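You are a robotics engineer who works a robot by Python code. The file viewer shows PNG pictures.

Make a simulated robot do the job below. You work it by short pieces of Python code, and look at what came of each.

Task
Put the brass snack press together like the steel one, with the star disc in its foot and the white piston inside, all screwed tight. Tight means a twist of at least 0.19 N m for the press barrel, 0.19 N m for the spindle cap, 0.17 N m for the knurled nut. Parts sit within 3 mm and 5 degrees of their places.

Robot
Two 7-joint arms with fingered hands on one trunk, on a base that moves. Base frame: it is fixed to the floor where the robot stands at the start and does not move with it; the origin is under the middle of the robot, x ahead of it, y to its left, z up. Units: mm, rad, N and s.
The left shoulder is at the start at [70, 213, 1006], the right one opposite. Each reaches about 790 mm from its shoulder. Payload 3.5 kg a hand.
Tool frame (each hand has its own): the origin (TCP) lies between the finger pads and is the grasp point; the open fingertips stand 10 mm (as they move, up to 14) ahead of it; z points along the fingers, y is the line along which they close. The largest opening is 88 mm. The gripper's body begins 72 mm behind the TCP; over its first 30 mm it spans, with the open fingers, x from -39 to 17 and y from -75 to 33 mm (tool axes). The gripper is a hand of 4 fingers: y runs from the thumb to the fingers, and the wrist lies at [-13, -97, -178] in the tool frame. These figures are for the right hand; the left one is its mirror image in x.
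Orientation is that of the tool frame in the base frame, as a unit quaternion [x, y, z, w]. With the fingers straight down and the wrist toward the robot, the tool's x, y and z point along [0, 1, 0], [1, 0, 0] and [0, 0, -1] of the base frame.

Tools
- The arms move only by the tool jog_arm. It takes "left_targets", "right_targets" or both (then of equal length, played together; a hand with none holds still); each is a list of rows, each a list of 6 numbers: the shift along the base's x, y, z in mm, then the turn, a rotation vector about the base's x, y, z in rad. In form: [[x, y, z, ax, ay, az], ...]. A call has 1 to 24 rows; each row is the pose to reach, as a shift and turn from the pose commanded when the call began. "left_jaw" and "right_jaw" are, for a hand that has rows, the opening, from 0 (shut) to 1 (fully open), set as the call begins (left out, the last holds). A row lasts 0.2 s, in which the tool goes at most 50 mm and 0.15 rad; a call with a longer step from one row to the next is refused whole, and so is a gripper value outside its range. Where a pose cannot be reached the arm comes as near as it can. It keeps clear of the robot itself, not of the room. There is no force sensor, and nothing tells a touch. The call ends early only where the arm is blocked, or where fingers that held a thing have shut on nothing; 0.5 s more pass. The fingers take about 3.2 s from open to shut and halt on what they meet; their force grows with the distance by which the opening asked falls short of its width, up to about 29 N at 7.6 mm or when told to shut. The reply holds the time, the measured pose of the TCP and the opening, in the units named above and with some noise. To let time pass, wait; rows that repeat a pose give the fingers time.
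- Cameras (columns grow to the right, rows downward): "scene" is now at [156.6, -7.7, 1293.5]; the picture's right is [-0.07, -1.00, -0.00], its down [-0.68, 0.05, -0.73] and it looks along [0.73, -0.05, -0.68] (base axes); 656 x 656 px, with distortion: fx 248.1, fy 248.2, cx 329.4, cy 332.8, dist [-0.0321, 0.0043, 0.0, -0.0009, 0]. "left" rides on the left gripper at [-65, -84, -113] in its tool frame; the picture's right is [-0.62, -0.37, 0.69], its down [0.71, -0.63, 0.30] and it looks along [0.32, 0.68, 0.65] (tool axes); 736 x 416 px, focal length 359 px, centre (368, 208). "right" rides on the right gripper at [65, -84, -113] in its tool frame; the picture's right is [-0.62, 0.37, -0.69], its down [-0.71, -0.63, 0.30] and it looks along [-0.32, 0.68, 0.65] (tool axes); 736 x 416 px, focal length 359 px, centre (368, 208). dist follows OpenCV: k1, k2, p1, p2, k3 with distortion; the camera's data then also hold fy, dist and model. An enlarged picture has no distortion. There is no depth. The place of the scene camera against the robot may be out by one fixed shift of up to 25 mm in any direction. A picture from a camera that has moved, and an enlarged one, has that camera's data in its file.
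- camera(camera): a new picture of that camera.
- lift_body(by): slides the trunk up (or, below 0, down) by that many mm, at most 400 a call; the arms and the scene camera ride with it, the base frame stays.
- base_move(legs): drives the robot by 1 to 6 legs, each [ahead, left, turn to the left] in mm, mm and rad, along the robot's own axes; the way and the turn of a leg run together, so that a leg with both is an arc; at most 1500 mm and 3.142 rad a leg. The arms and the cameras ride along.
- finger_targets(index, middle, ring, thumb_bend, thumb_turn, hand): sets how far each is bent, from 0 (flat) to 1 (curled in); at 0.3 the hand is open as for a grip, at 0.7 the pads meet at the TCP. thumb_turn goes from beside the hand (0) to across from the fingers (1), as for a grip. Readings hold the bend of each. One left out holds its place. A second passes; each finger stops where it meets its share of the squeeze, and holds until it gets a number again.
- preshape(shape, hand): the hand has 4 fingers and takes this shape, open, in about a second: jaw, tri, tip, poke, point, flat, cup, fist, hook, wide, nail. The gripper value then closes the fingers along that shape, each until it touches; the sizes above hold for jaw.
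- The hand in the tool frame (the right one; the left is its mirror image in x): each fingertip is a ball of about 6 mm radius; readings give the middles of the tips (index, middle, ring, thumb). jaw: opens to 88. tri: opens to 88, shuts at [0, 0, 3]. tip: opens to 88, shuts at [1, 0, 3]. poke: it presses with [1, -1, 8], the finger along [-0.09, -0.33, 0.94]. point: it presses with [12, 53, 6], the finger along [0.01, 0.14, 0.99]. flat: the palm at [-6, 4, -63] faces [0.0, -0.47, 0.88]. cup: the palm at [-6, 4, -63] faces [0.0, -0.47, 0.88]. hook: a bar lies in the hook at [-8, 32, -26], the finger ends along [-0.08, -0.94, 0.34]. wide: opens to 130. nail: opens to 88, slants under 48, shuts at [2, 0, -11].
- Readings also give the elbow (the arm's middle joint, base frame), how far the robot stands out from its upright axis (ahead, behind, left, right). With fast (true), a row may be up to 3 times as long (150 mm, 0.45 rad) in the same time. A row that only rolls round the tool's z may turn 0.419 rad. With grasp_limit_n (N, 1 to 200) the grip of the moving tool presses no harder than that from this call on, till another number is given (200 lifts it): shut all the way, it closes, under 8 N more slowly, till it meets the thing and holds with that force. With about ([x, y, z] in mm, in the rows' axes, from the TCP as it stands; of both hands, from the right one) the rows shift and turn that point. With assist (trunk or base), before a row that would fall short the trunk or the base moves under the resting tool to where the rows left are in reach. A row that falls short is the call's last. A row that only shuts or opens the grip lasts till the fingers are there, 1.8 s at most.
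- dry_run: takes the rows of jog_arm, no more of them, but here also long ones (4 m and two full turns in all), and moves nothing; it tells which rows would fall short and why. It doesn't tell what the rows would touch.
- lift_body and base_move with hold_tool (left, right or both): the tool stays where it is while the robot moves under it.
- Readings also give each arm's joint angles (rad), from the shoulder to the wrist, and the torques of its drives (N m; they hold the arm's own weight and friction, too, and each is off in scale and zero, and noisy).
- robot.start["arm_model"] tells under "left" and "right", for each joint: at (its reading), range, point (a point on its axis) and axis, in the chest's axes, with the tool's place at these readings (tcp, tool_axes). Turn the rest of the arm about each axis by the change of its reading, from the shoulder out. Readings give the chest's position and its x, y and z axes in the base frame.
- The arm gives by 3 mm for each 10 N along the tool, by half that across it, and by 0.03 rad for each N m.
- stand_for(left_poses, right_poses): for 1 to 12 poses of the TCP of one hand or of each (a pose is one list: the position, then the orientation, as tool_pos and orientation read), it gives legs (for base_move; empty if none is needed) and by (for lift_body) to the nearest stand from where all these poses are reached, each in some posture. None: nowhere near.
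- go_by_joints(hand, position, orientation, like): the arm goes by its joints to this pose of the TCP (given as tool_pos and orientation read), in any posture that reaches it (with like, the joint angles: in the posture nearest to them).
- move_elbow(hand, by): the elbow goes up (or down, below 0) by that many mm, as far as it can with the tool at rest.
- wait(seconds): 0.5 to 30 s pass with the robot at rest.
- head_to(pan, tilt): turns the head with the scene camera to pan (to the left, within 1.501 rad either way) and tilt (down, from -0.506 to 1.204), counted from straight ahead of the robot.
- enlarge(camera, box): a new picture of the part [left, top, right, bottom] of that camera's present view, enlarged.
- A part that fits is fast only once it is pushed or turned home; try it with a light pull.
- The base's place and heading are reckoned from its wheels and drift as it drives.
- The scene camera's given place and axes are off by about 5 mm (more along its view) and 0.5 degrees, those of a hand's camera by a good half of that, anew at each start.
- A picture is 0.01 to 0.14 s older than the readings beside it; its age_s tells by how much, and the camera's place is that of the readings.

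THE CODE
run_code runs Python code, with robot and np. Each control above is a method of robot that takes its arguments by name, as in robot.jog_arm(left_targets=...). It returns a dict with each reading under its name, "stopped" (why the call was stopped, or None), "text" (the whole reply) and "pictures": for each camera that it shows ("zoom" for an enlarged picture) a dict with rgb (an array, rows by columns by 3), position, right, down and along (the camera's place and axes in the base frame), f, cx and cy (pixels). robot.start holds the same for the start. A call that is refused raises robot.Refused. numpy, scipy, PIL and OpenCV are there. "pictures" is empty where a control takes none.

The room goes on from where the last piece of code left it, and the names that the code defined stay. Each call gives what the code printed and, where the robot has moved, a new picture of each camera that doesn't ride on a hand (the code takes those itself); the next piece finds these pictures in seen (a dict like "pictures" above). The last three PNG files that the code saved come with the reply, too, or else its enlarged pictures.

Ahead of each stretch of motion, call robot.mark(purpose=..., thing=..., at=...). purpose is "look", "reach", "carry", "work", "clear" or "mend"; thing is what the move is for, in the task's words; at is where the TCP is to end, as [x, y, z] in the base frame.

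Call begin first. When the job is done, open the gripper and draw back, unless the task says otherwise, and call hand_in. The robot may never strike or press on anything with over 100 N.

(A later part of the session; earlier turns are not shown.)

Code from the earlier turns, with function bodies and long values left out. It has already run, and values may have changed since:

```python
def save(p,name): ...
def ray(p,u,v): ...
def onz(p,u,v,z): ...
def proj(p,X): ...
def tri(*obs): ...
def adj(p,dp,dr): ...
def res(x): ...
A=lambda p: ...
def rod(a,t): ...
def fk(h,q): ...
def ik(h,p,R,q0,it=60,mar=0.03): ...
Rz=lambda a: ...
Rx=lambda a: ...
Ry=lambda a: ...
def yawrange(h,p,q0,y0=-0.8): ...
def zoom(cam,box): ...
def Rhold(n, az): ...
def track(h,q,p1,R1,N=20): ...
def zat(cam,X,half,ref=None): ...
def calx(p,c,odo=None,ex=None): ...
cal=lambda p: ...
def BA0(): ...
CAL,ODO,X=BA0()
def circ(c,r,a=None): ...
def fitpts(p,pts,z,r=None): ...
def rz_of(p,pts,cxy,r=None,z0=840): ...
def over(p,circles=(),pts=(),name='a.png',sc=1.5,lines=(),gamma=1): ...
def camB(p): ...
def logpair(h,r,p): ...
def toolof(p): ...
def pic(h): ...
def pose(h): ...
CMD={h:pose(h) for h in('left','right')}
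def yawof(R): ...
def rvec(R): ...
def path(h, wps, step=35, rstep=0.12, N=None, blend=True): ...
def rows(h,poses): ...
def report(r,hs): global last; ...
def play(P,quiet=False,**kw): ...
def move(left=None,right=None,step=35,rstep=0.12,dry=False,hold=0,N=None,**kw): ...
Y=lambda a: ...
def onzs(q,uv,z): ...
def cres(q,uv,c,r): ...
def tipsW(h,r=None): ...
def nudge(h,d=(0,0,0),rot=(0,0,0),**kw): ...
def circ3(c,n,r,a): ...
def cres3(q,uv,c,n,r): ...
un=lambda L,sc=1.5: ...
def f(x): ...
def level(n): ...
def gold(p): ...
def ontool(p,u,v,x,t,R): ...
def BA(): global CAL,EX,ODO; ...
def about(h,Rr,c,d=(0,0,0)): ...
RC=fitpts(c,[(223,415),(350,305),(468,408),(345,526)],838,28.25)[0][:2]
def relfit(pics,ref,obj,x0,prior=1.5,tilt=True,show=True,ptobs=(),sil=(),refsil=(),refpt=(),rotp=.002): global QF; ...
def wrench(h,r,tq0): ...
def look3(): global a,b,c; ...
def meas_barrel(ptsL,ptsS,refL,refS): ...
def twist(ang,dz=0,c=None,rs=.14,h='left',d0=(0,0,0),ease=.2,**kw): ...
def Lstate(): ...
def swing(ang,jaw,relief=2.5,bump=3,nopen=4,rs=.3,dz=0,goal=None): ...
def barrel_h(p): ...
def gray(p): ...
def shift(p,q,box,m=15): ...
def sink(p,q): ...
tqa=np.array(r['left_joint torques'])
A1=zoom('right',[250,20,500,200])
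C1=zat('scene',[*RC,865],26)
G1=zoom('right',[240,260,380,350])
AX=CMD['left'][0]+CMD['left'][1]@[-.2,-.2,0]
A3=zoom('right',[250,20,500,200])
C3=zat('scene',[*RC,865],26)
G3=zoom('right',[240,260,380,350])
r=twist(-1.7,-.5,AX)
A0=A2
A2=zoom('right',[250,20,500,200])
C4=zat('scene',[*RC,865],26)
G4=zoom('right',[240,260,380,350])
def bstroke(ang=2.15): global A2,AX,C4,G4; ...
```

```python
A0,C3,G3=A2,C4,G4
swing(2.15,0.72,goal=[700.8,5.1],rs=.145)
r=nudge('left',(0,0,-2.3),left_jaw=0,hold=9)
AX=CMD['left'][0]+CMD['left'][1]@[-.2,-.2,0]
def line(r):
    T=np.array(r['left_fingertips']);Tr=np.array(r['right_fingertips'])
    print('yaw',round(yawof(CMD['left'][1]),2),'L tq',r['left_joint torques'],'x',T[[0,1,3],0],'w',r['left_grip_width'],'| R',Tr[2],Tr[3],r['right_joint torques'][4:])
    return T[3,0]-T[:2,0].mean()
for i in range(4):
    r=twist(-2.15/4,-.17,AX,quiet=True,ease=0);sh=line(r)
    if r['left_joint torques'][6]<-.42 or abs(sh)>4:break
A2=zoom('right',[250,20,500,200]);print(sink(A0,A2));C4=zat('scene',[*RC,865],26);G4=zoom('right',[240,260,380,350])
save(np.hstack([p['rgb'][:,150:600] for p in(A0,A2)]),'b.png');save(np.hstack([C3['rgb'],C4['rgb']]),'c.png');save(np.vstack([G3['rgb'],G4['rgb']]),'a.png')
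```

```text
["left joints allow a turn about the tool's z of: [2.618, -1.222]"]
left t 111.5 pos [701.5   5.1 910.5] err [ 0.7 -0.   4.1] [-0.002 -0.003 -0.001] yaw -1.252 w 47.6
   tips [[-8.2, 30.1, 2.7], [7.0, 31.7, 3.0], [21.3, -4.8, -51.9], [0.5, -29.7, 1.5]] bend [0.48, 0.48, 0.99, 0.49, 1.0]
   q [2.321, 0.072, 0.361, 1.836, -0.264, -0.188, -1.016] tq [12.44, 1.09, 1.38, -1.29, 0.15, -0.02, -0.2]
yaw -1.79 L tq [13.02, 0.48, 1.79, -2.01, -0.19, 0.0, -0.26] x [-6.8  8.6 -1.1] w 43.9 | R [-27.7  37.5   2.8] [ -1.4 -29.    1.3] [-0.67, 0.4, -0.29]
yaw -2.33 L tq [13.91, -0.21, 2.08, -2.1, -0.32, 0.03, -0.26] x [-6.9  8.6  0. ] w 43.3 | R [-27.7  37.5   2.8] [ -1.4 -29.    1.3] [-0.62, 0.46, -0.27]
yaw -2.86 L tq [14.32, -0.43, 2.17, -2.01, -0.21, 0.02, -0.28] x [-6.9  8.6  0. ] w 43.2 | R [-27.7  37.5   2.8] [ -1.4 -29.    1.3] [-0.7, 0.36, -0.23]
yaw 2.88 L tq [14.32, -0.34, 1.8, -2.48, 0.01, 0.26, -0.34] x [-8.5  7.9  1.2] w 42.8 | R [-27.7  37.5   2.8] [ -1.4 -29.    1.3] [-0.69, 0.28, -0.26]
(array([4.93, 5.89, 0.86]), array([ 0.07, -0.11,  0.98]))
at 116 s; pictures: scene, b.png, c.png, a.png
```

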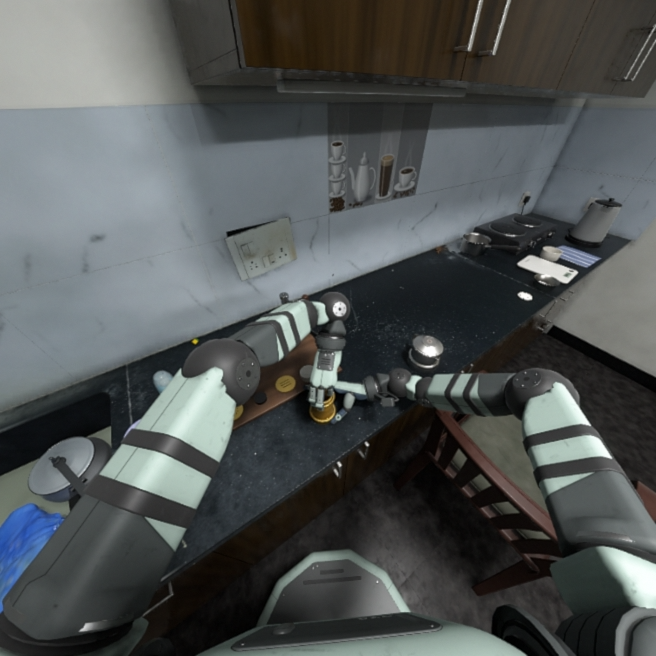

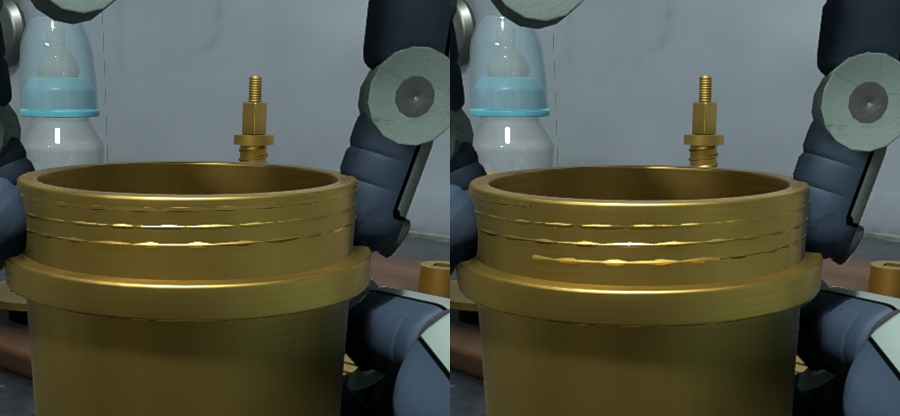

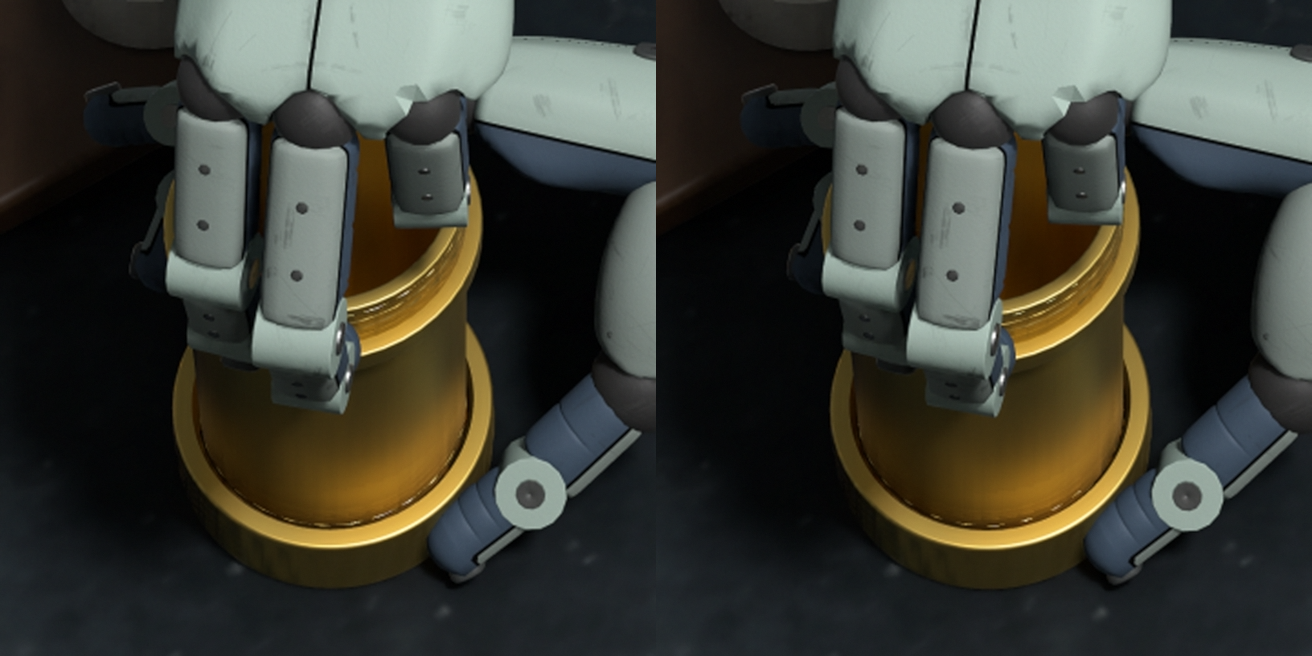

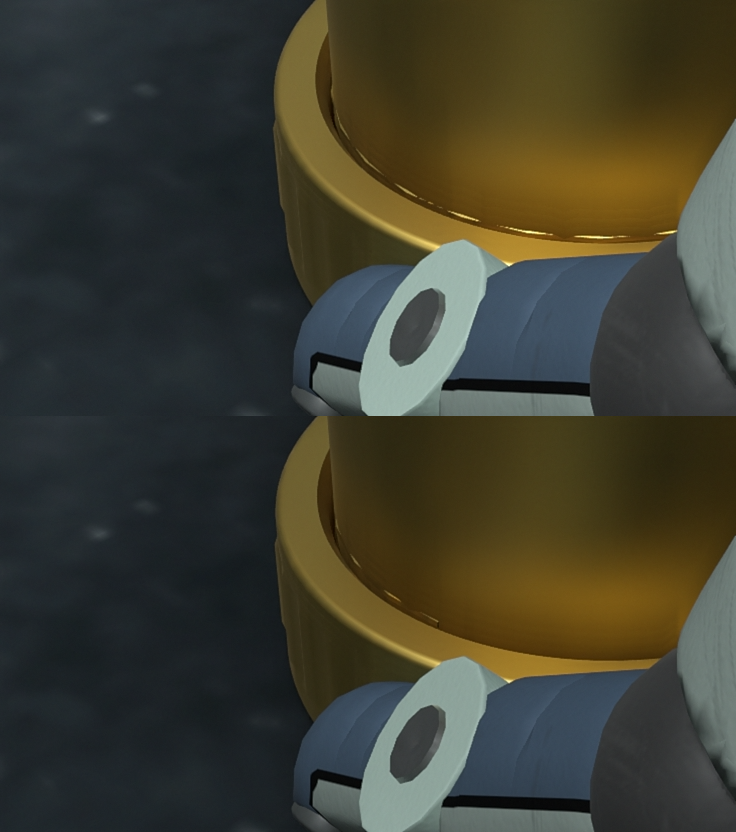

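```python
def chk():
    global A2,C4,G4
    A0,C3,G3=A2,C4,G4
    A2=zoom('right',[250,20,500,200]);print(sink(A0,A2));C4=zat('scene',[*RC,865],26);G4=zoom('right',[240,260,380,350])
    save(np.hstack([p['rgb'][:,150:600] for p in(A0,A2)]),'b.png');save(np.hstack([C3['rgb'],C4['rgb']]),'c.png');save(np.vstack([G3['rgb'],G4['rgb']]),'a.png')
r=twist(-.25,0,AX,quiet=True,ease=0);line(r);chk()
```

```text
yaw 2.63 L tq [14.16, -0.1, 1.14, -1.56, -0.04, 0.0, -0.24] x [-8.5  8.   0.4] w 42.7 | R [-27.7  37.5   2.8] [ -1.4 -29.    1.3] [-0.65, 0.42, -0.26]
(array([-7.03, -0.28,  0.94]), array([0.04, 0.32, 0.94]))
at 117 s; pictures: scene, b.png, c.png, a.png
```

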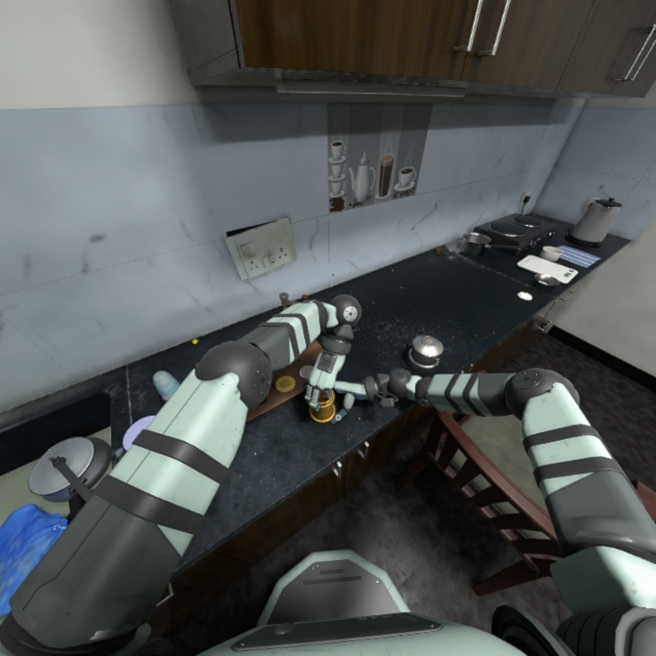

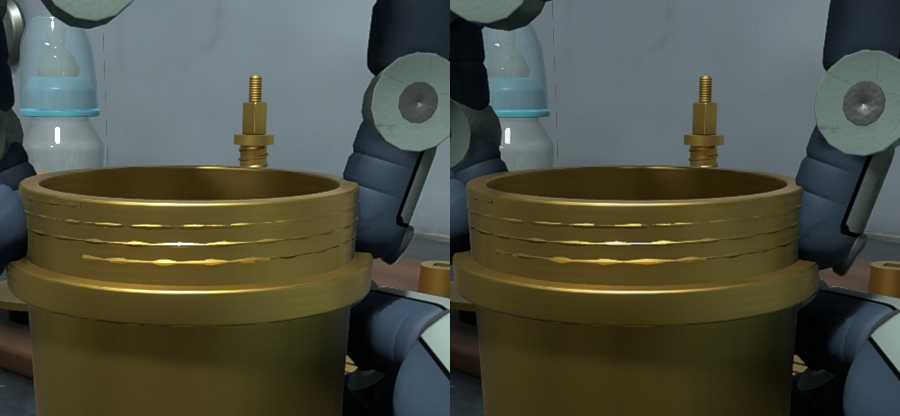

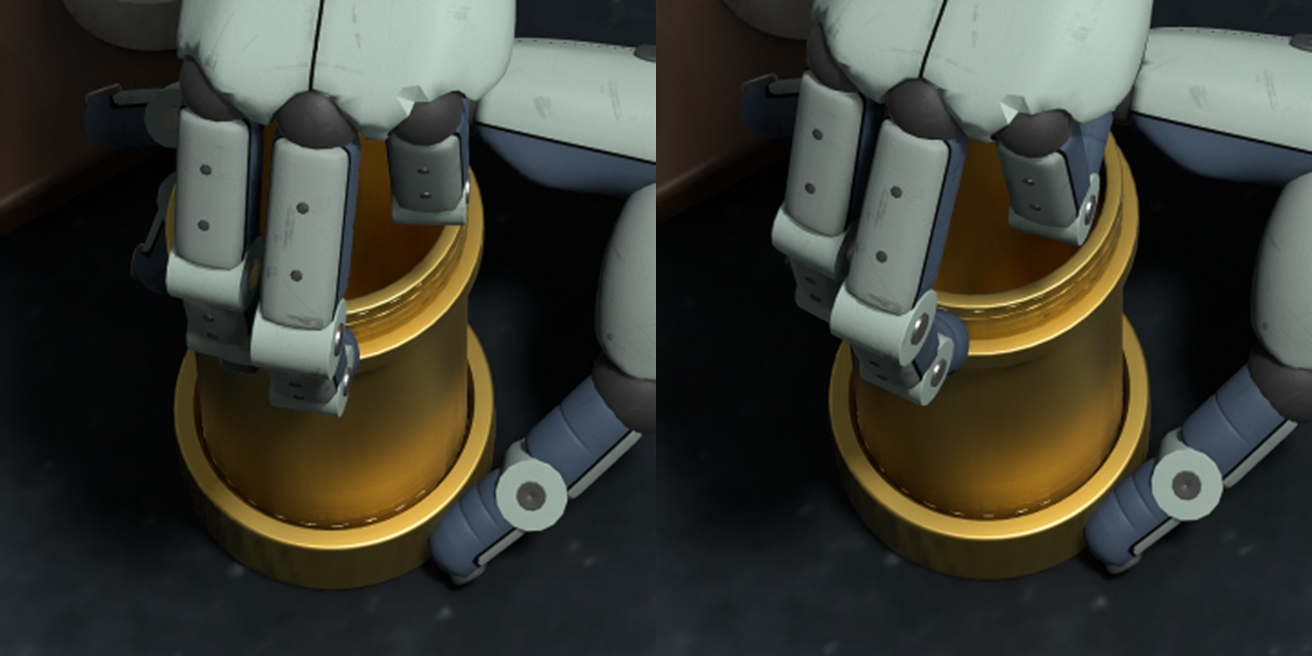

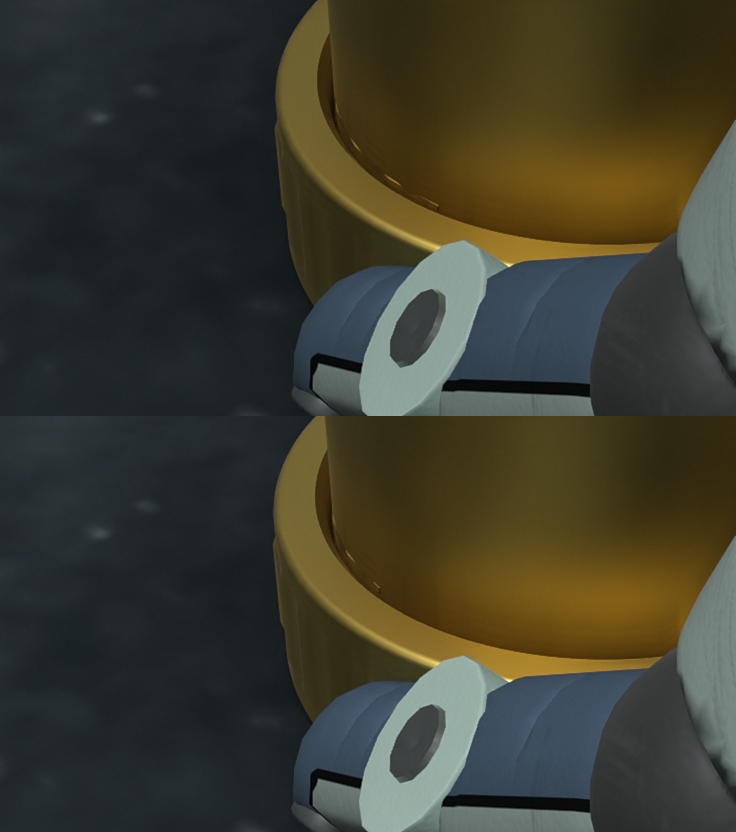

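```python
swing(2.4,0.70,goal=[700.8,5.1],rs=.145,relief=3.5,dz=-1)
r=nudge('left',(0,0,-2.3),left_jaw=0,hold=9)
AX=CMD['left'][0]+CMD['left'][1]@[-.2,-.2,0]
for i in range(4):
    r=twist(-2.15/4,-.17,AX,quiet=True,ease=0);sh=line(r)
    if r['left_joint torques'][6]<-.42 or abs(sh)>4:break
chk()
```

```text
["left joints allow a turn about the tool's z of: [2.793, -1.396]"]
left t 124.2 pos [699.8   4.2 908.7] err [-1.  -0.9  2.9] [-0.006  0.003 -0.002] yaw -1.252 w 53.3
   tips [[-7.8, 31.5, 2.7], [7.6, 31.9, 2.6], [21.1, -4.8, -48.6], [0.0, -32.9, 2.4]] bend [0.46, 0.46, 0.97, 0.45, 1.0]
   q [2.299, 0.122, 0.421, 1.836, -0.188, -0.199, -1.051] tq [12.74, 0.73, 2.2, -1.59, -0.1, -0.04, -0.19]
yaw -1.79 L tq [12.62, -0.04, 1.59, -1.57, 0.09, -0.14, -0.25] x [-7.1  7.4 -1. ] w 50.1 | R [-27.7  37.5   2.8] [ -1.4 -29.    1.3] [-0.69, 0.23, -0.21]
yaw -2.33 L tq [14.44, -0.13, 1.05, -2.07, 0.26, -0.27, -0.22] x [-7.   8.6 -0.4] w 46.2 | R [-27.7  37.5   2.8] [ -1.4 -29.    1.3] [-0.71, 0.21, -0.22]
yaw -2.86 L tq [14.94, 0.86, 1.32, -2.59, 0.0, 0.04, -0.28] x [-8.5  6.7 -0.4] w 43.7 | R [-27.7  37.5   2.8] [ -1.4 -29.    1.3] [-0.61, 0.35, -0.22]
yaw 2.88 L tq [13.23, 1.1, -0.02, -1.91, -0.05, -0.46, -0.28] x [-8.5  8.7 -2.2] w 43.7 | R [-27.7  37.5   2.8] [ -1.4 -29.    1.3] [-0.71, 0.25, -0.25]
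(array([8.02, 4.64, 0.69]), array([0.36, 0.06, 0.97]))
at 129 s; pictures: scene, b.png, c.png, a.png
```

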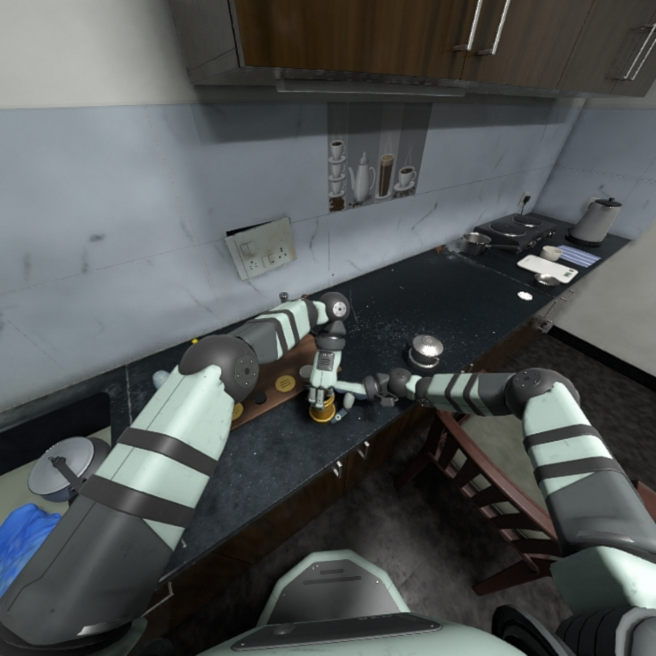

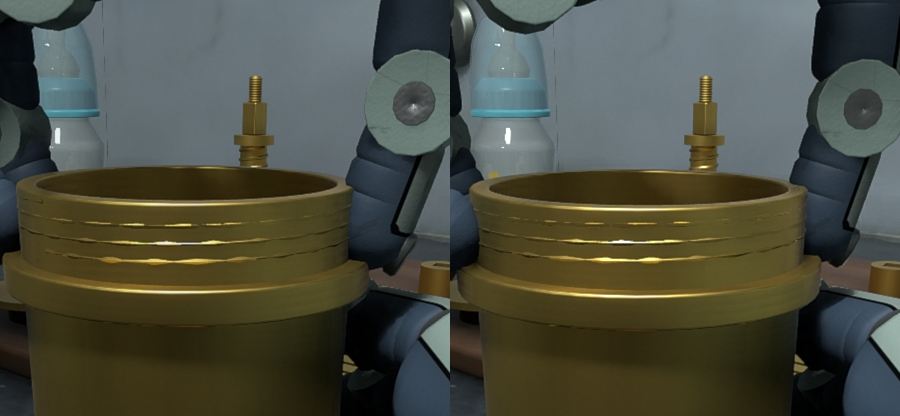

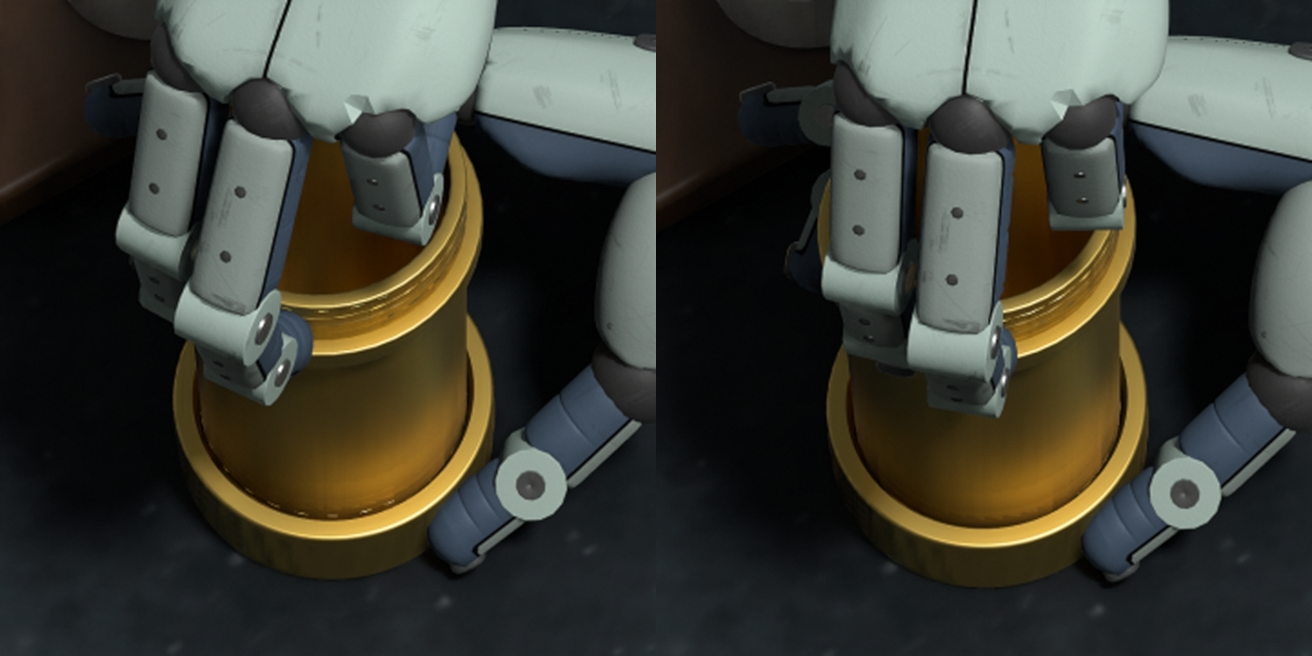

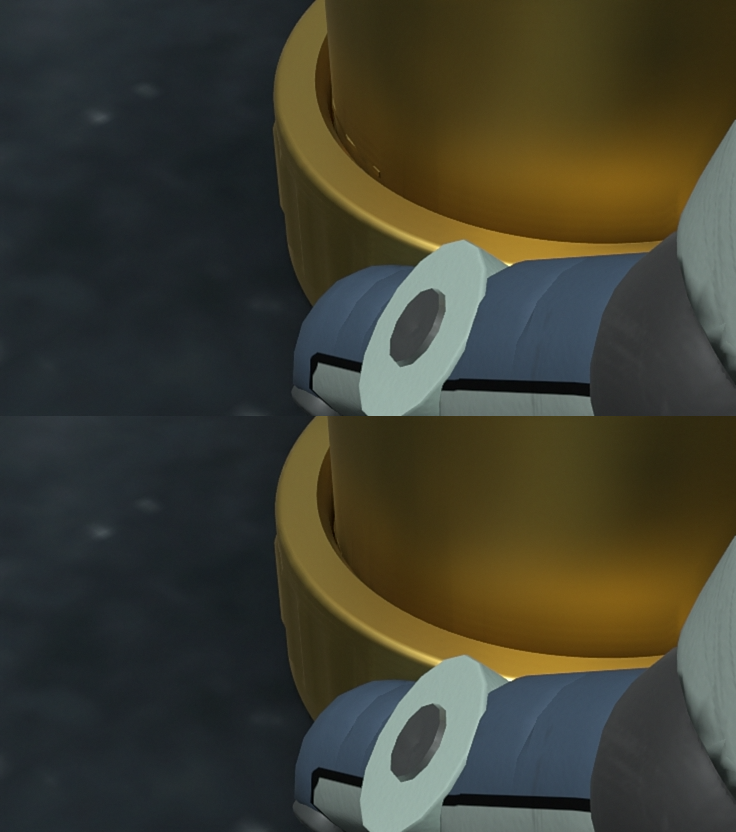

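```python
swing(1.6,0.70,goal=[700.8,5.1],rs=.145,relief=3.5,bump=2)
r=nudge('left',left_jaw=0)
if r['left_grip_width']>45:r=nudge('left',(0,0,-1),hold=3)
AX=CMD['left'][0]+CMD['left'][1]@[-.2,-.2,0];dz0=905.4-CMD['left'][0][2]
for i in range(4):
    r=twist(-.4,-.1,AX,quiet=True,ease=0,d0=(0,0,dz0 if i==0 else 0));sh=line(r)
    if r['left_joint torques'][6]<-.42 or abs(sh)>4:break
chk()
```

```text
["left joints allow a turn about the tool's z of: [2.094, -1.92]"]
left t 134.8 pos [700.2   4.6 909.6] err [-0.6 -0.5  1. ] [-0.004  0.003 -0.003] yaw -1.803 w 43.8
   tips [[-8.5, 29.8, 3.4], [7.7, 30.4, 3.0], [21.5, -6.1, -51.1], [-0.7, -30.1, 3.0]] bend [0.49, 0.48, 0.98, 0.51, 1.0]
   q [2.189, 0.094, 0.391, 1.567, -0.367, -0.665, -1.414] tq [14.76, 1.7, 2.25, -3.11, -0.04, 0.08, -0.16]
yaw -2.2 L tq [13.71, -0.05, 1.58, -2.04, -0.08, -0.31, -0.44] x [-6.9  8.4 -4.2] w 43.5 | R [-27.8  36.7   1.1] [ -1.4 -29.    1.3] [-0.68, 0.27, -0.27]
(array([-2.05, -1.77,  0.12]), array([-15.  ,  15.  ,   0.48]))
at 136 s; pictures: scene, b.png, c.png, a.png
```

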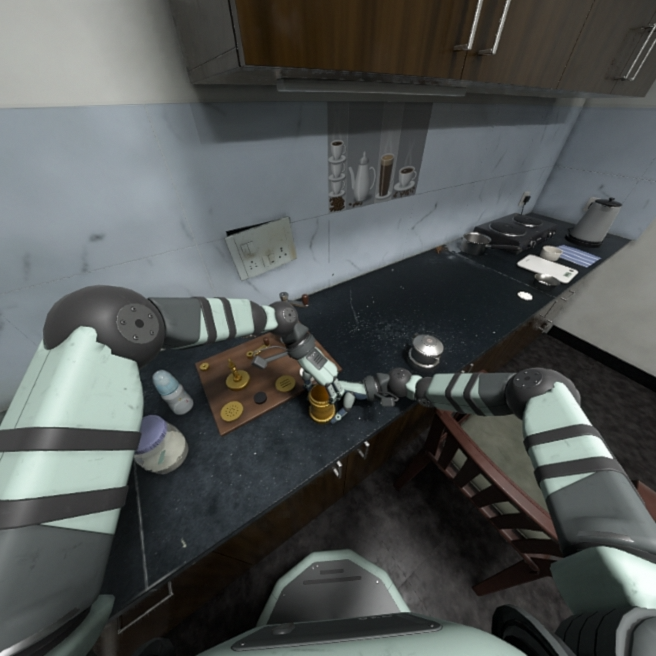

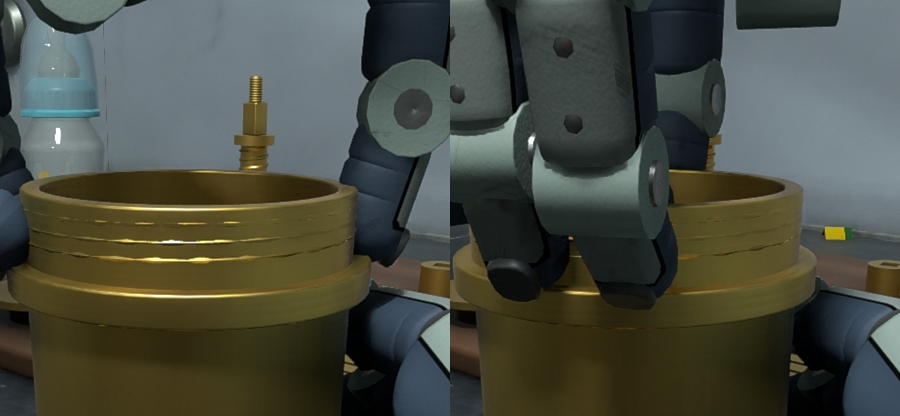

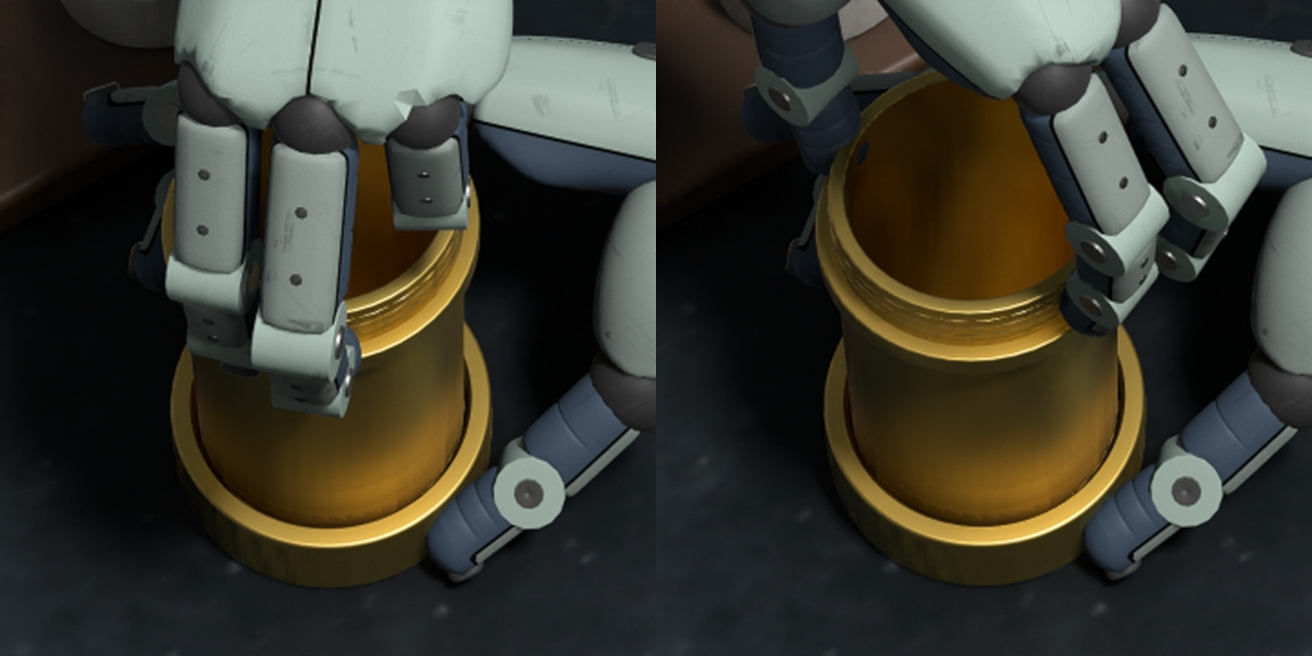

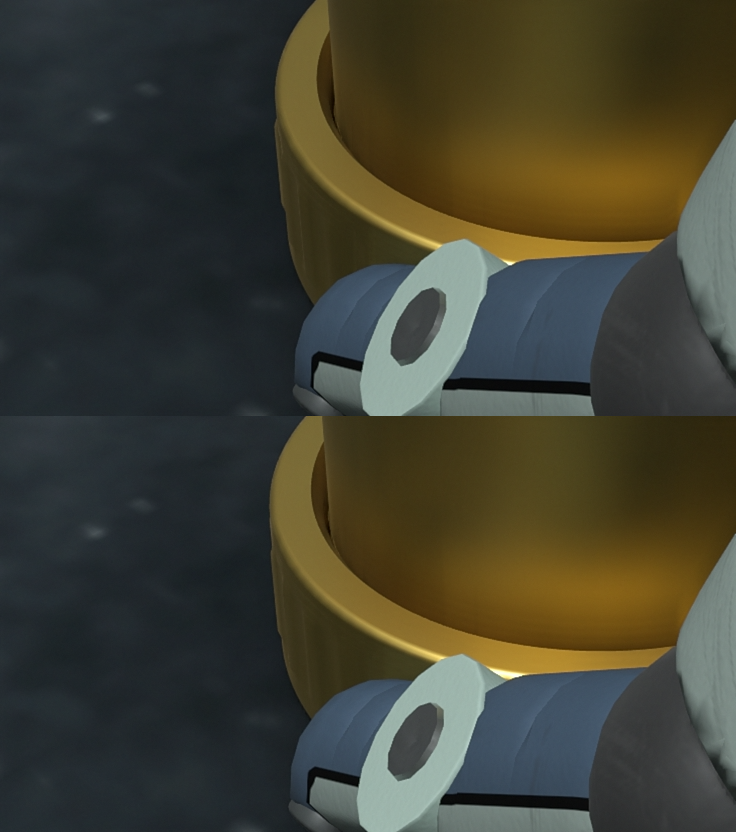

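```python
r=twist(-.14,0,AX,quiet=True,ease=0,rs=.05);line(r);print(r['right_joint torques']);chk()
```

```text
yaw -2.34 L tq [12.84, -0.46, 1.62, -1.92, -0.01, -0.07, -0.43] x [-6.9  8.4 -1.5] w 43.0 | R [-29.5  37.3   1. ] [ -0.8 -28.7   0.7] [-0.55, 0.09, -0.32]
[14.44, 0.09, 2.82, 0.62, -0.55, 0.09, -0.32]
(array([-15.  ,   3.88,   0.59]), array([13.18,  3.32,  0.64]))
at 137 s; pictures: scene, b.png, c.png, a.png
```

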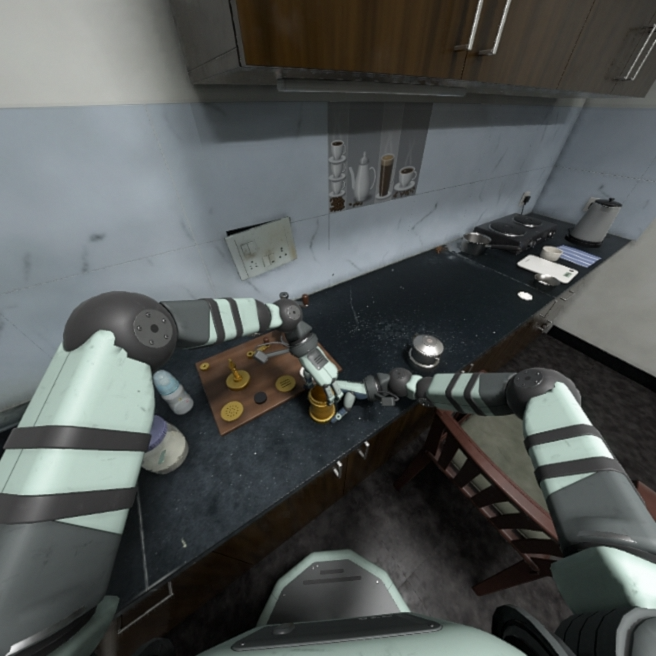

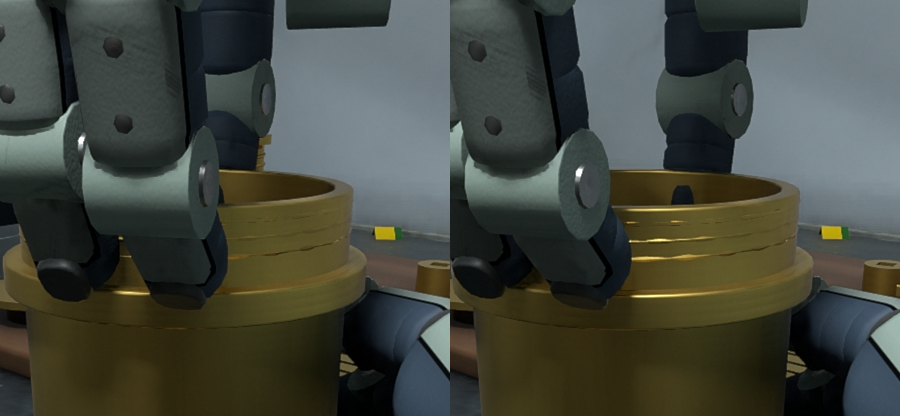

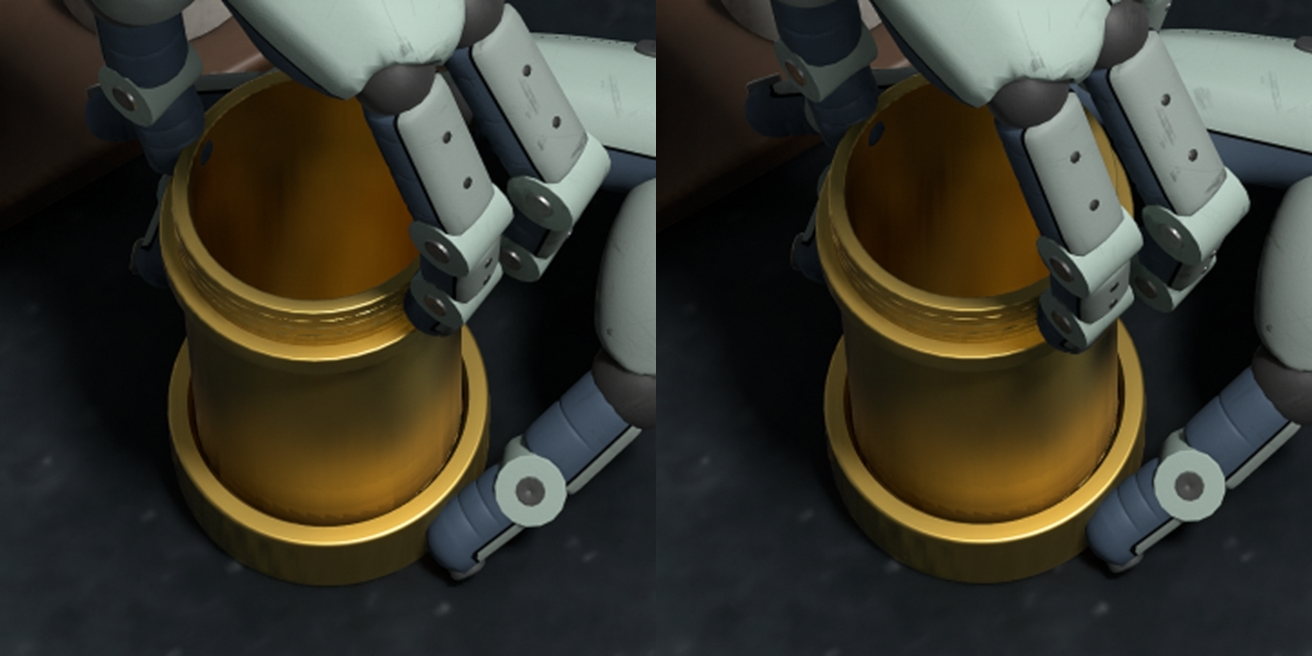

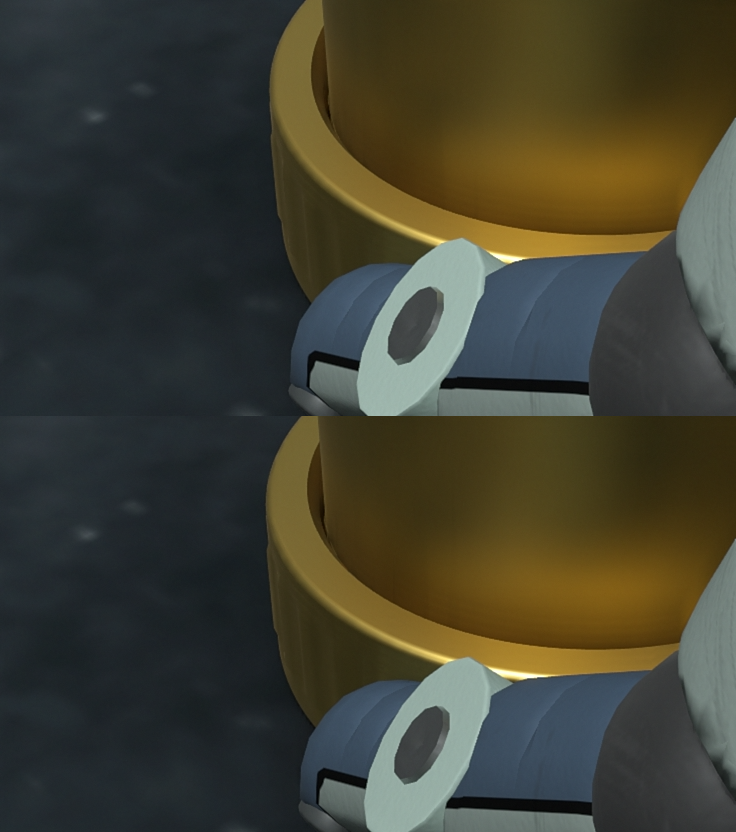

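```python
def avg(n=4):
    R_=[robot.wait(seconds=.5) for i in range(n)]
    return np.mean([r['left_joint torques'] for r in R_],0),np.mean([r['right_joint torques'] for r in R_],0),np.std([r['left_joint torques'] for r in R_],0)
r=twist(-.12,0,AX,quiet=True,ease=0,rs=.04,d0=(0,0,-3));line(r);print(r['right_joint torques']);chk()
TL1,TR1,sd=avg(3);print(TL1,TR1,sd)
```

```text
yaw -2.46 L tq [11.43, -1.15, 0.65, -1.31, 0.21, 0.09, -0.59] x [-6.7  8.3  0.3] w 42.8 | R [-29.1  37.8   1.4] [ -1.8 -28.2   2.1] [-0.55, -0.01, -0.37]
[13.48, -0.66, 2.77, 0.2, -0.55, -0.01, -0.37]
(array([-15.  ,   5.32,   0.91]), array([15.  ,  5.35,  0.92]))
[11.817 -0.62   0.923 -1.147  0.243  0.193 -0.54 ] [13.51  -0.313  2.613  0.267 -0.623  0.05  -0.383] [0.167 0.2   0.029 0.046 0.017 0.031 0.014]
at 139 s; pictures: scene, b.png, c.png, a.png
```

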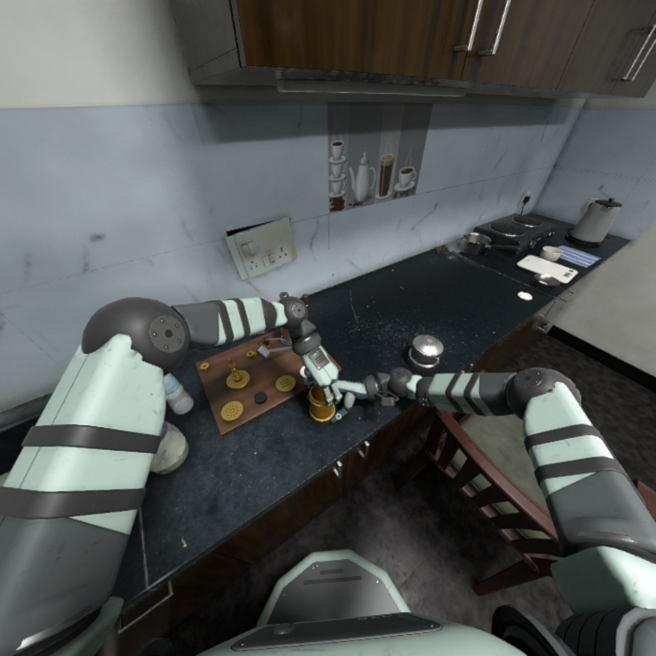

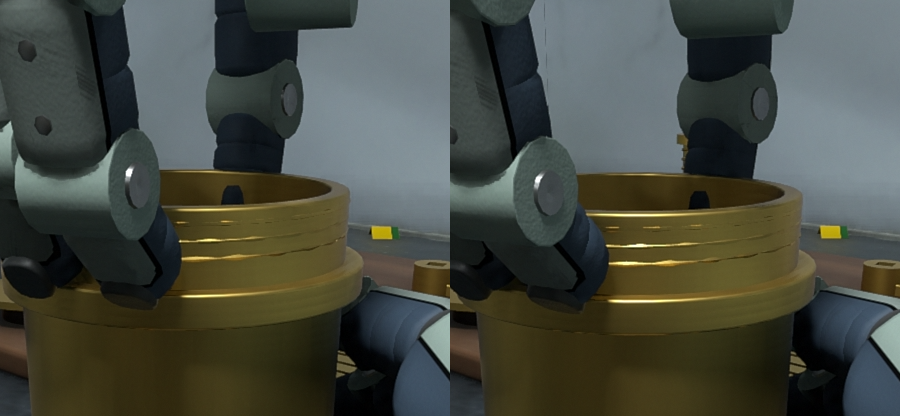

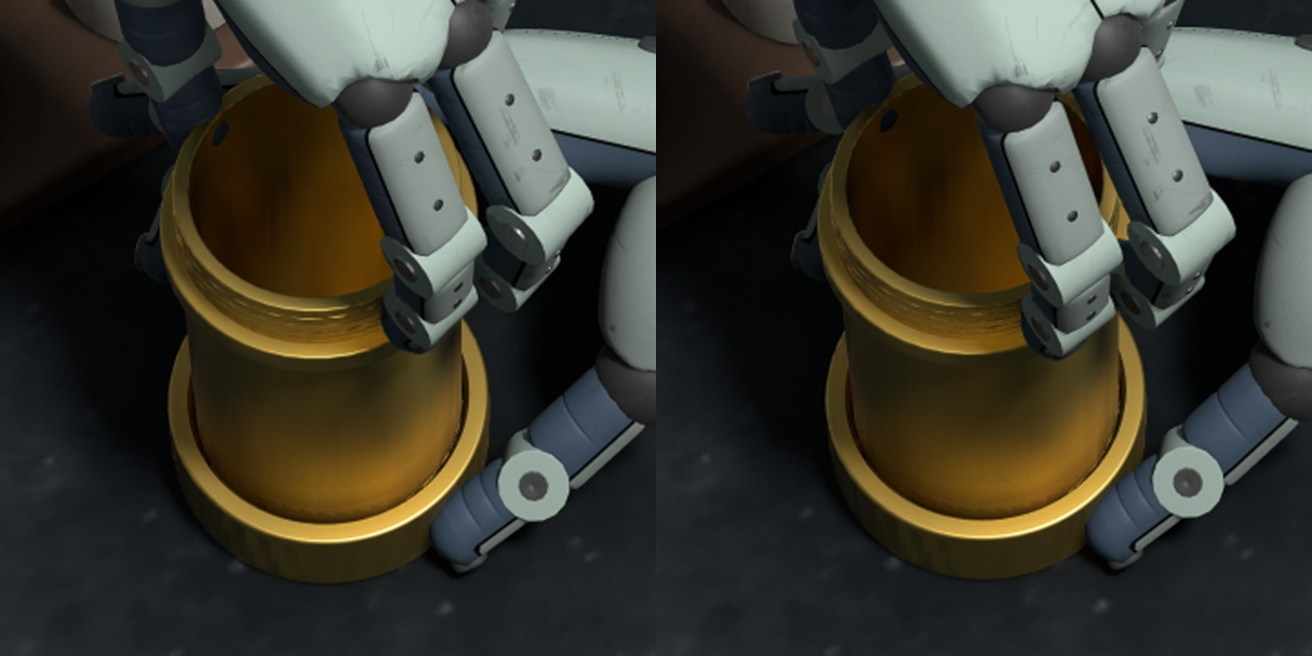

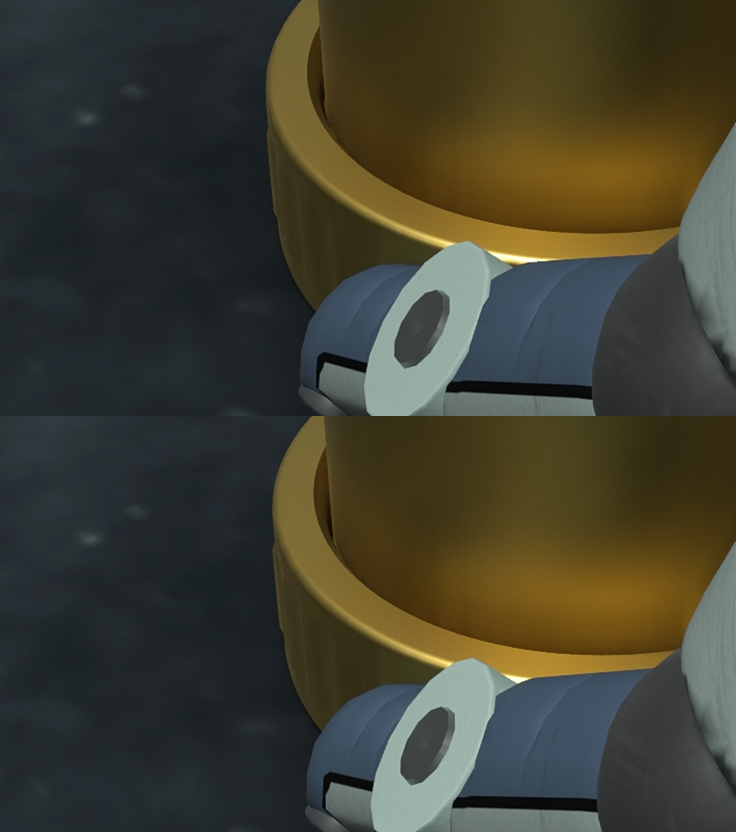

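```python
robot.mark(purpose='clear',thing='press barrel',at=[RC[0],RC[1],910])
r=nudge('left',(0,0,6),left_jaw=0.7,hold=5)
TL0=np.mean([r['left_joint torques'],robot.wait(seconds=.5)['left_joint torques']],0)
print(wrench('left',dict(r,**{'left_joint torques':TL1}),TL0))
print(r['right_fingertips'],r['right_joint torques'],tipsW('right',r))
c=zoom('scene',[290,355,370,435]);a=pic('right');save(c,'c.png');save(a,'a.png')
```

```text
["left joints allow a turn about the tool's z of: [1.396, -2.618]"]
left t 141.0 pos [700.8   4.2 908.4] err [ 0.1 -0.8  0.1] [ 0.005  0.003 -0.002] yaw -2.462 w 61.4
   tips [[-6.7, 36.5, 3.4], [7.4, 37.0, 2.9], [20.5, -6.0, -47.2], [-0.4, -37.7, 2.3]] bend [0.42, 0.42, 0.95, 0.43, 0.99]
   q [2.018, -0.033, 0.386, 1.178, -0.557, -1.208, -1.709] tq [16.41, 1.31, 2.39, -3.25, -0.29, -0.09, -0.17]
[ -0.909  -1.611 -12.02    0.232  -0.362  -0.307]
[[9.0, 77.0, -15.7], [-7.8, 52.1, 3.3], [-27.8, 37.5, 1.5], [-1.1, -28.1, 2.2]] [14.38, -0.1, 2.52, 0.43, -0.56, -0.04, -0.22] [[746.271  46.036 877.986]
 [731.149  37.874 846.874]
 [734.856  22.527 827.713]
 [677.592 -19.157 827.97 ]]
at 142 s; pictures: scene, c.png, a.png
```

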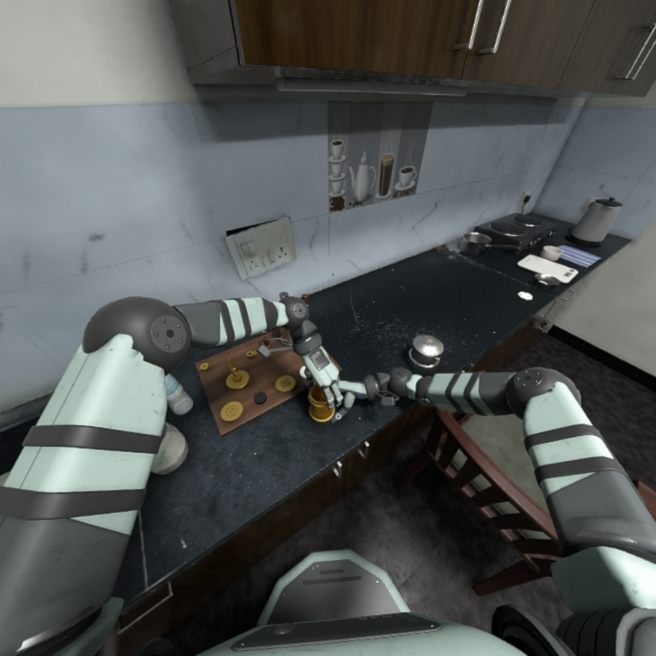

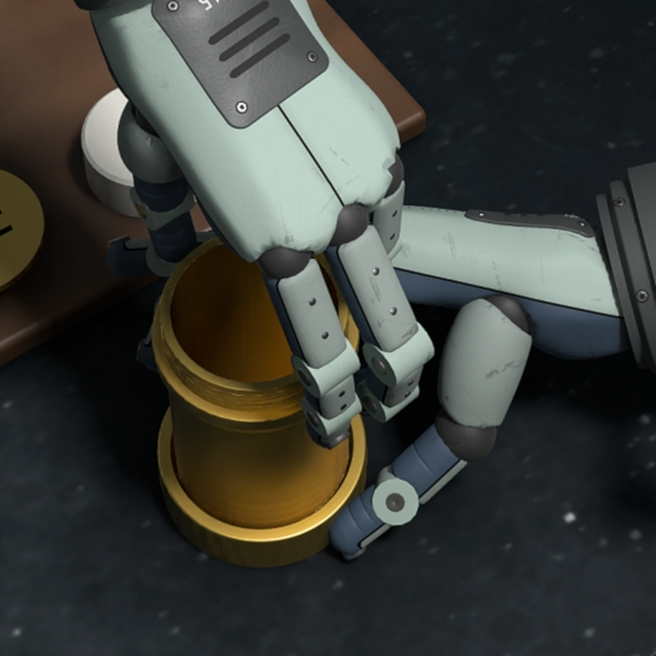

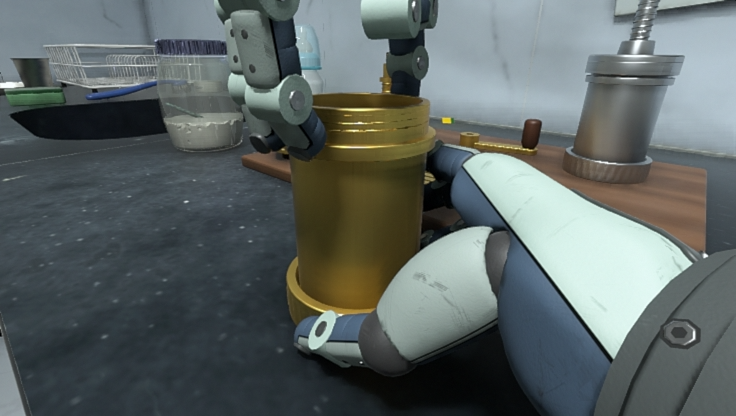

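```python
Pp=X['piston']
robot.mark(purpose='reach',thing='white piston',at=[Pp[0],Pp[1],850])
r=move(left=[([702,6,942],Y(-2.4)),([795,38,945],Y(-1.75)),([Pp[0],Pp[1],910],Y(-1.62)),([Pp[0],Pp[1],868],Y(-1.62))],left_jaw=0.7,step=30,rstep=.13)
b=zoom('left',[280,170,620,416]);c=zoom('scene',[285,350,365,430])
over(b,[[*Pp,21.9]],tipsW('left'),'b.png');over(c,[[*Pp,21.9],[*RC,912.8,23.9]],tipsW('left'),'c.png')
```

```text
["left joints allow a turn about the tool's z of: [0.349, -2.443]"]
left t 144.9 pos [817.2  38.3 869.2] err [ 1.8 -2.   1.2] [0.    0.005 0.002] yaw -1.618 w 61.4
   tips [[-6.7, 36.5, 3.4], [7.4, 37.0, 2.9], [20.5, -6.0, -47.2], [-0.4, -37.7, 2.3]] bend [0.42, 0.42, 0.95, 0.43, 0.99]
   q [1.822, 0.096, 0.449, 0.92, -0.316, -0.922, -1.337] tq [18.57, 0.75, 2.71, -3.13, -0.46, 0.11, -0.2]
at 145 s; pictures: scene, b.png, c.png
```

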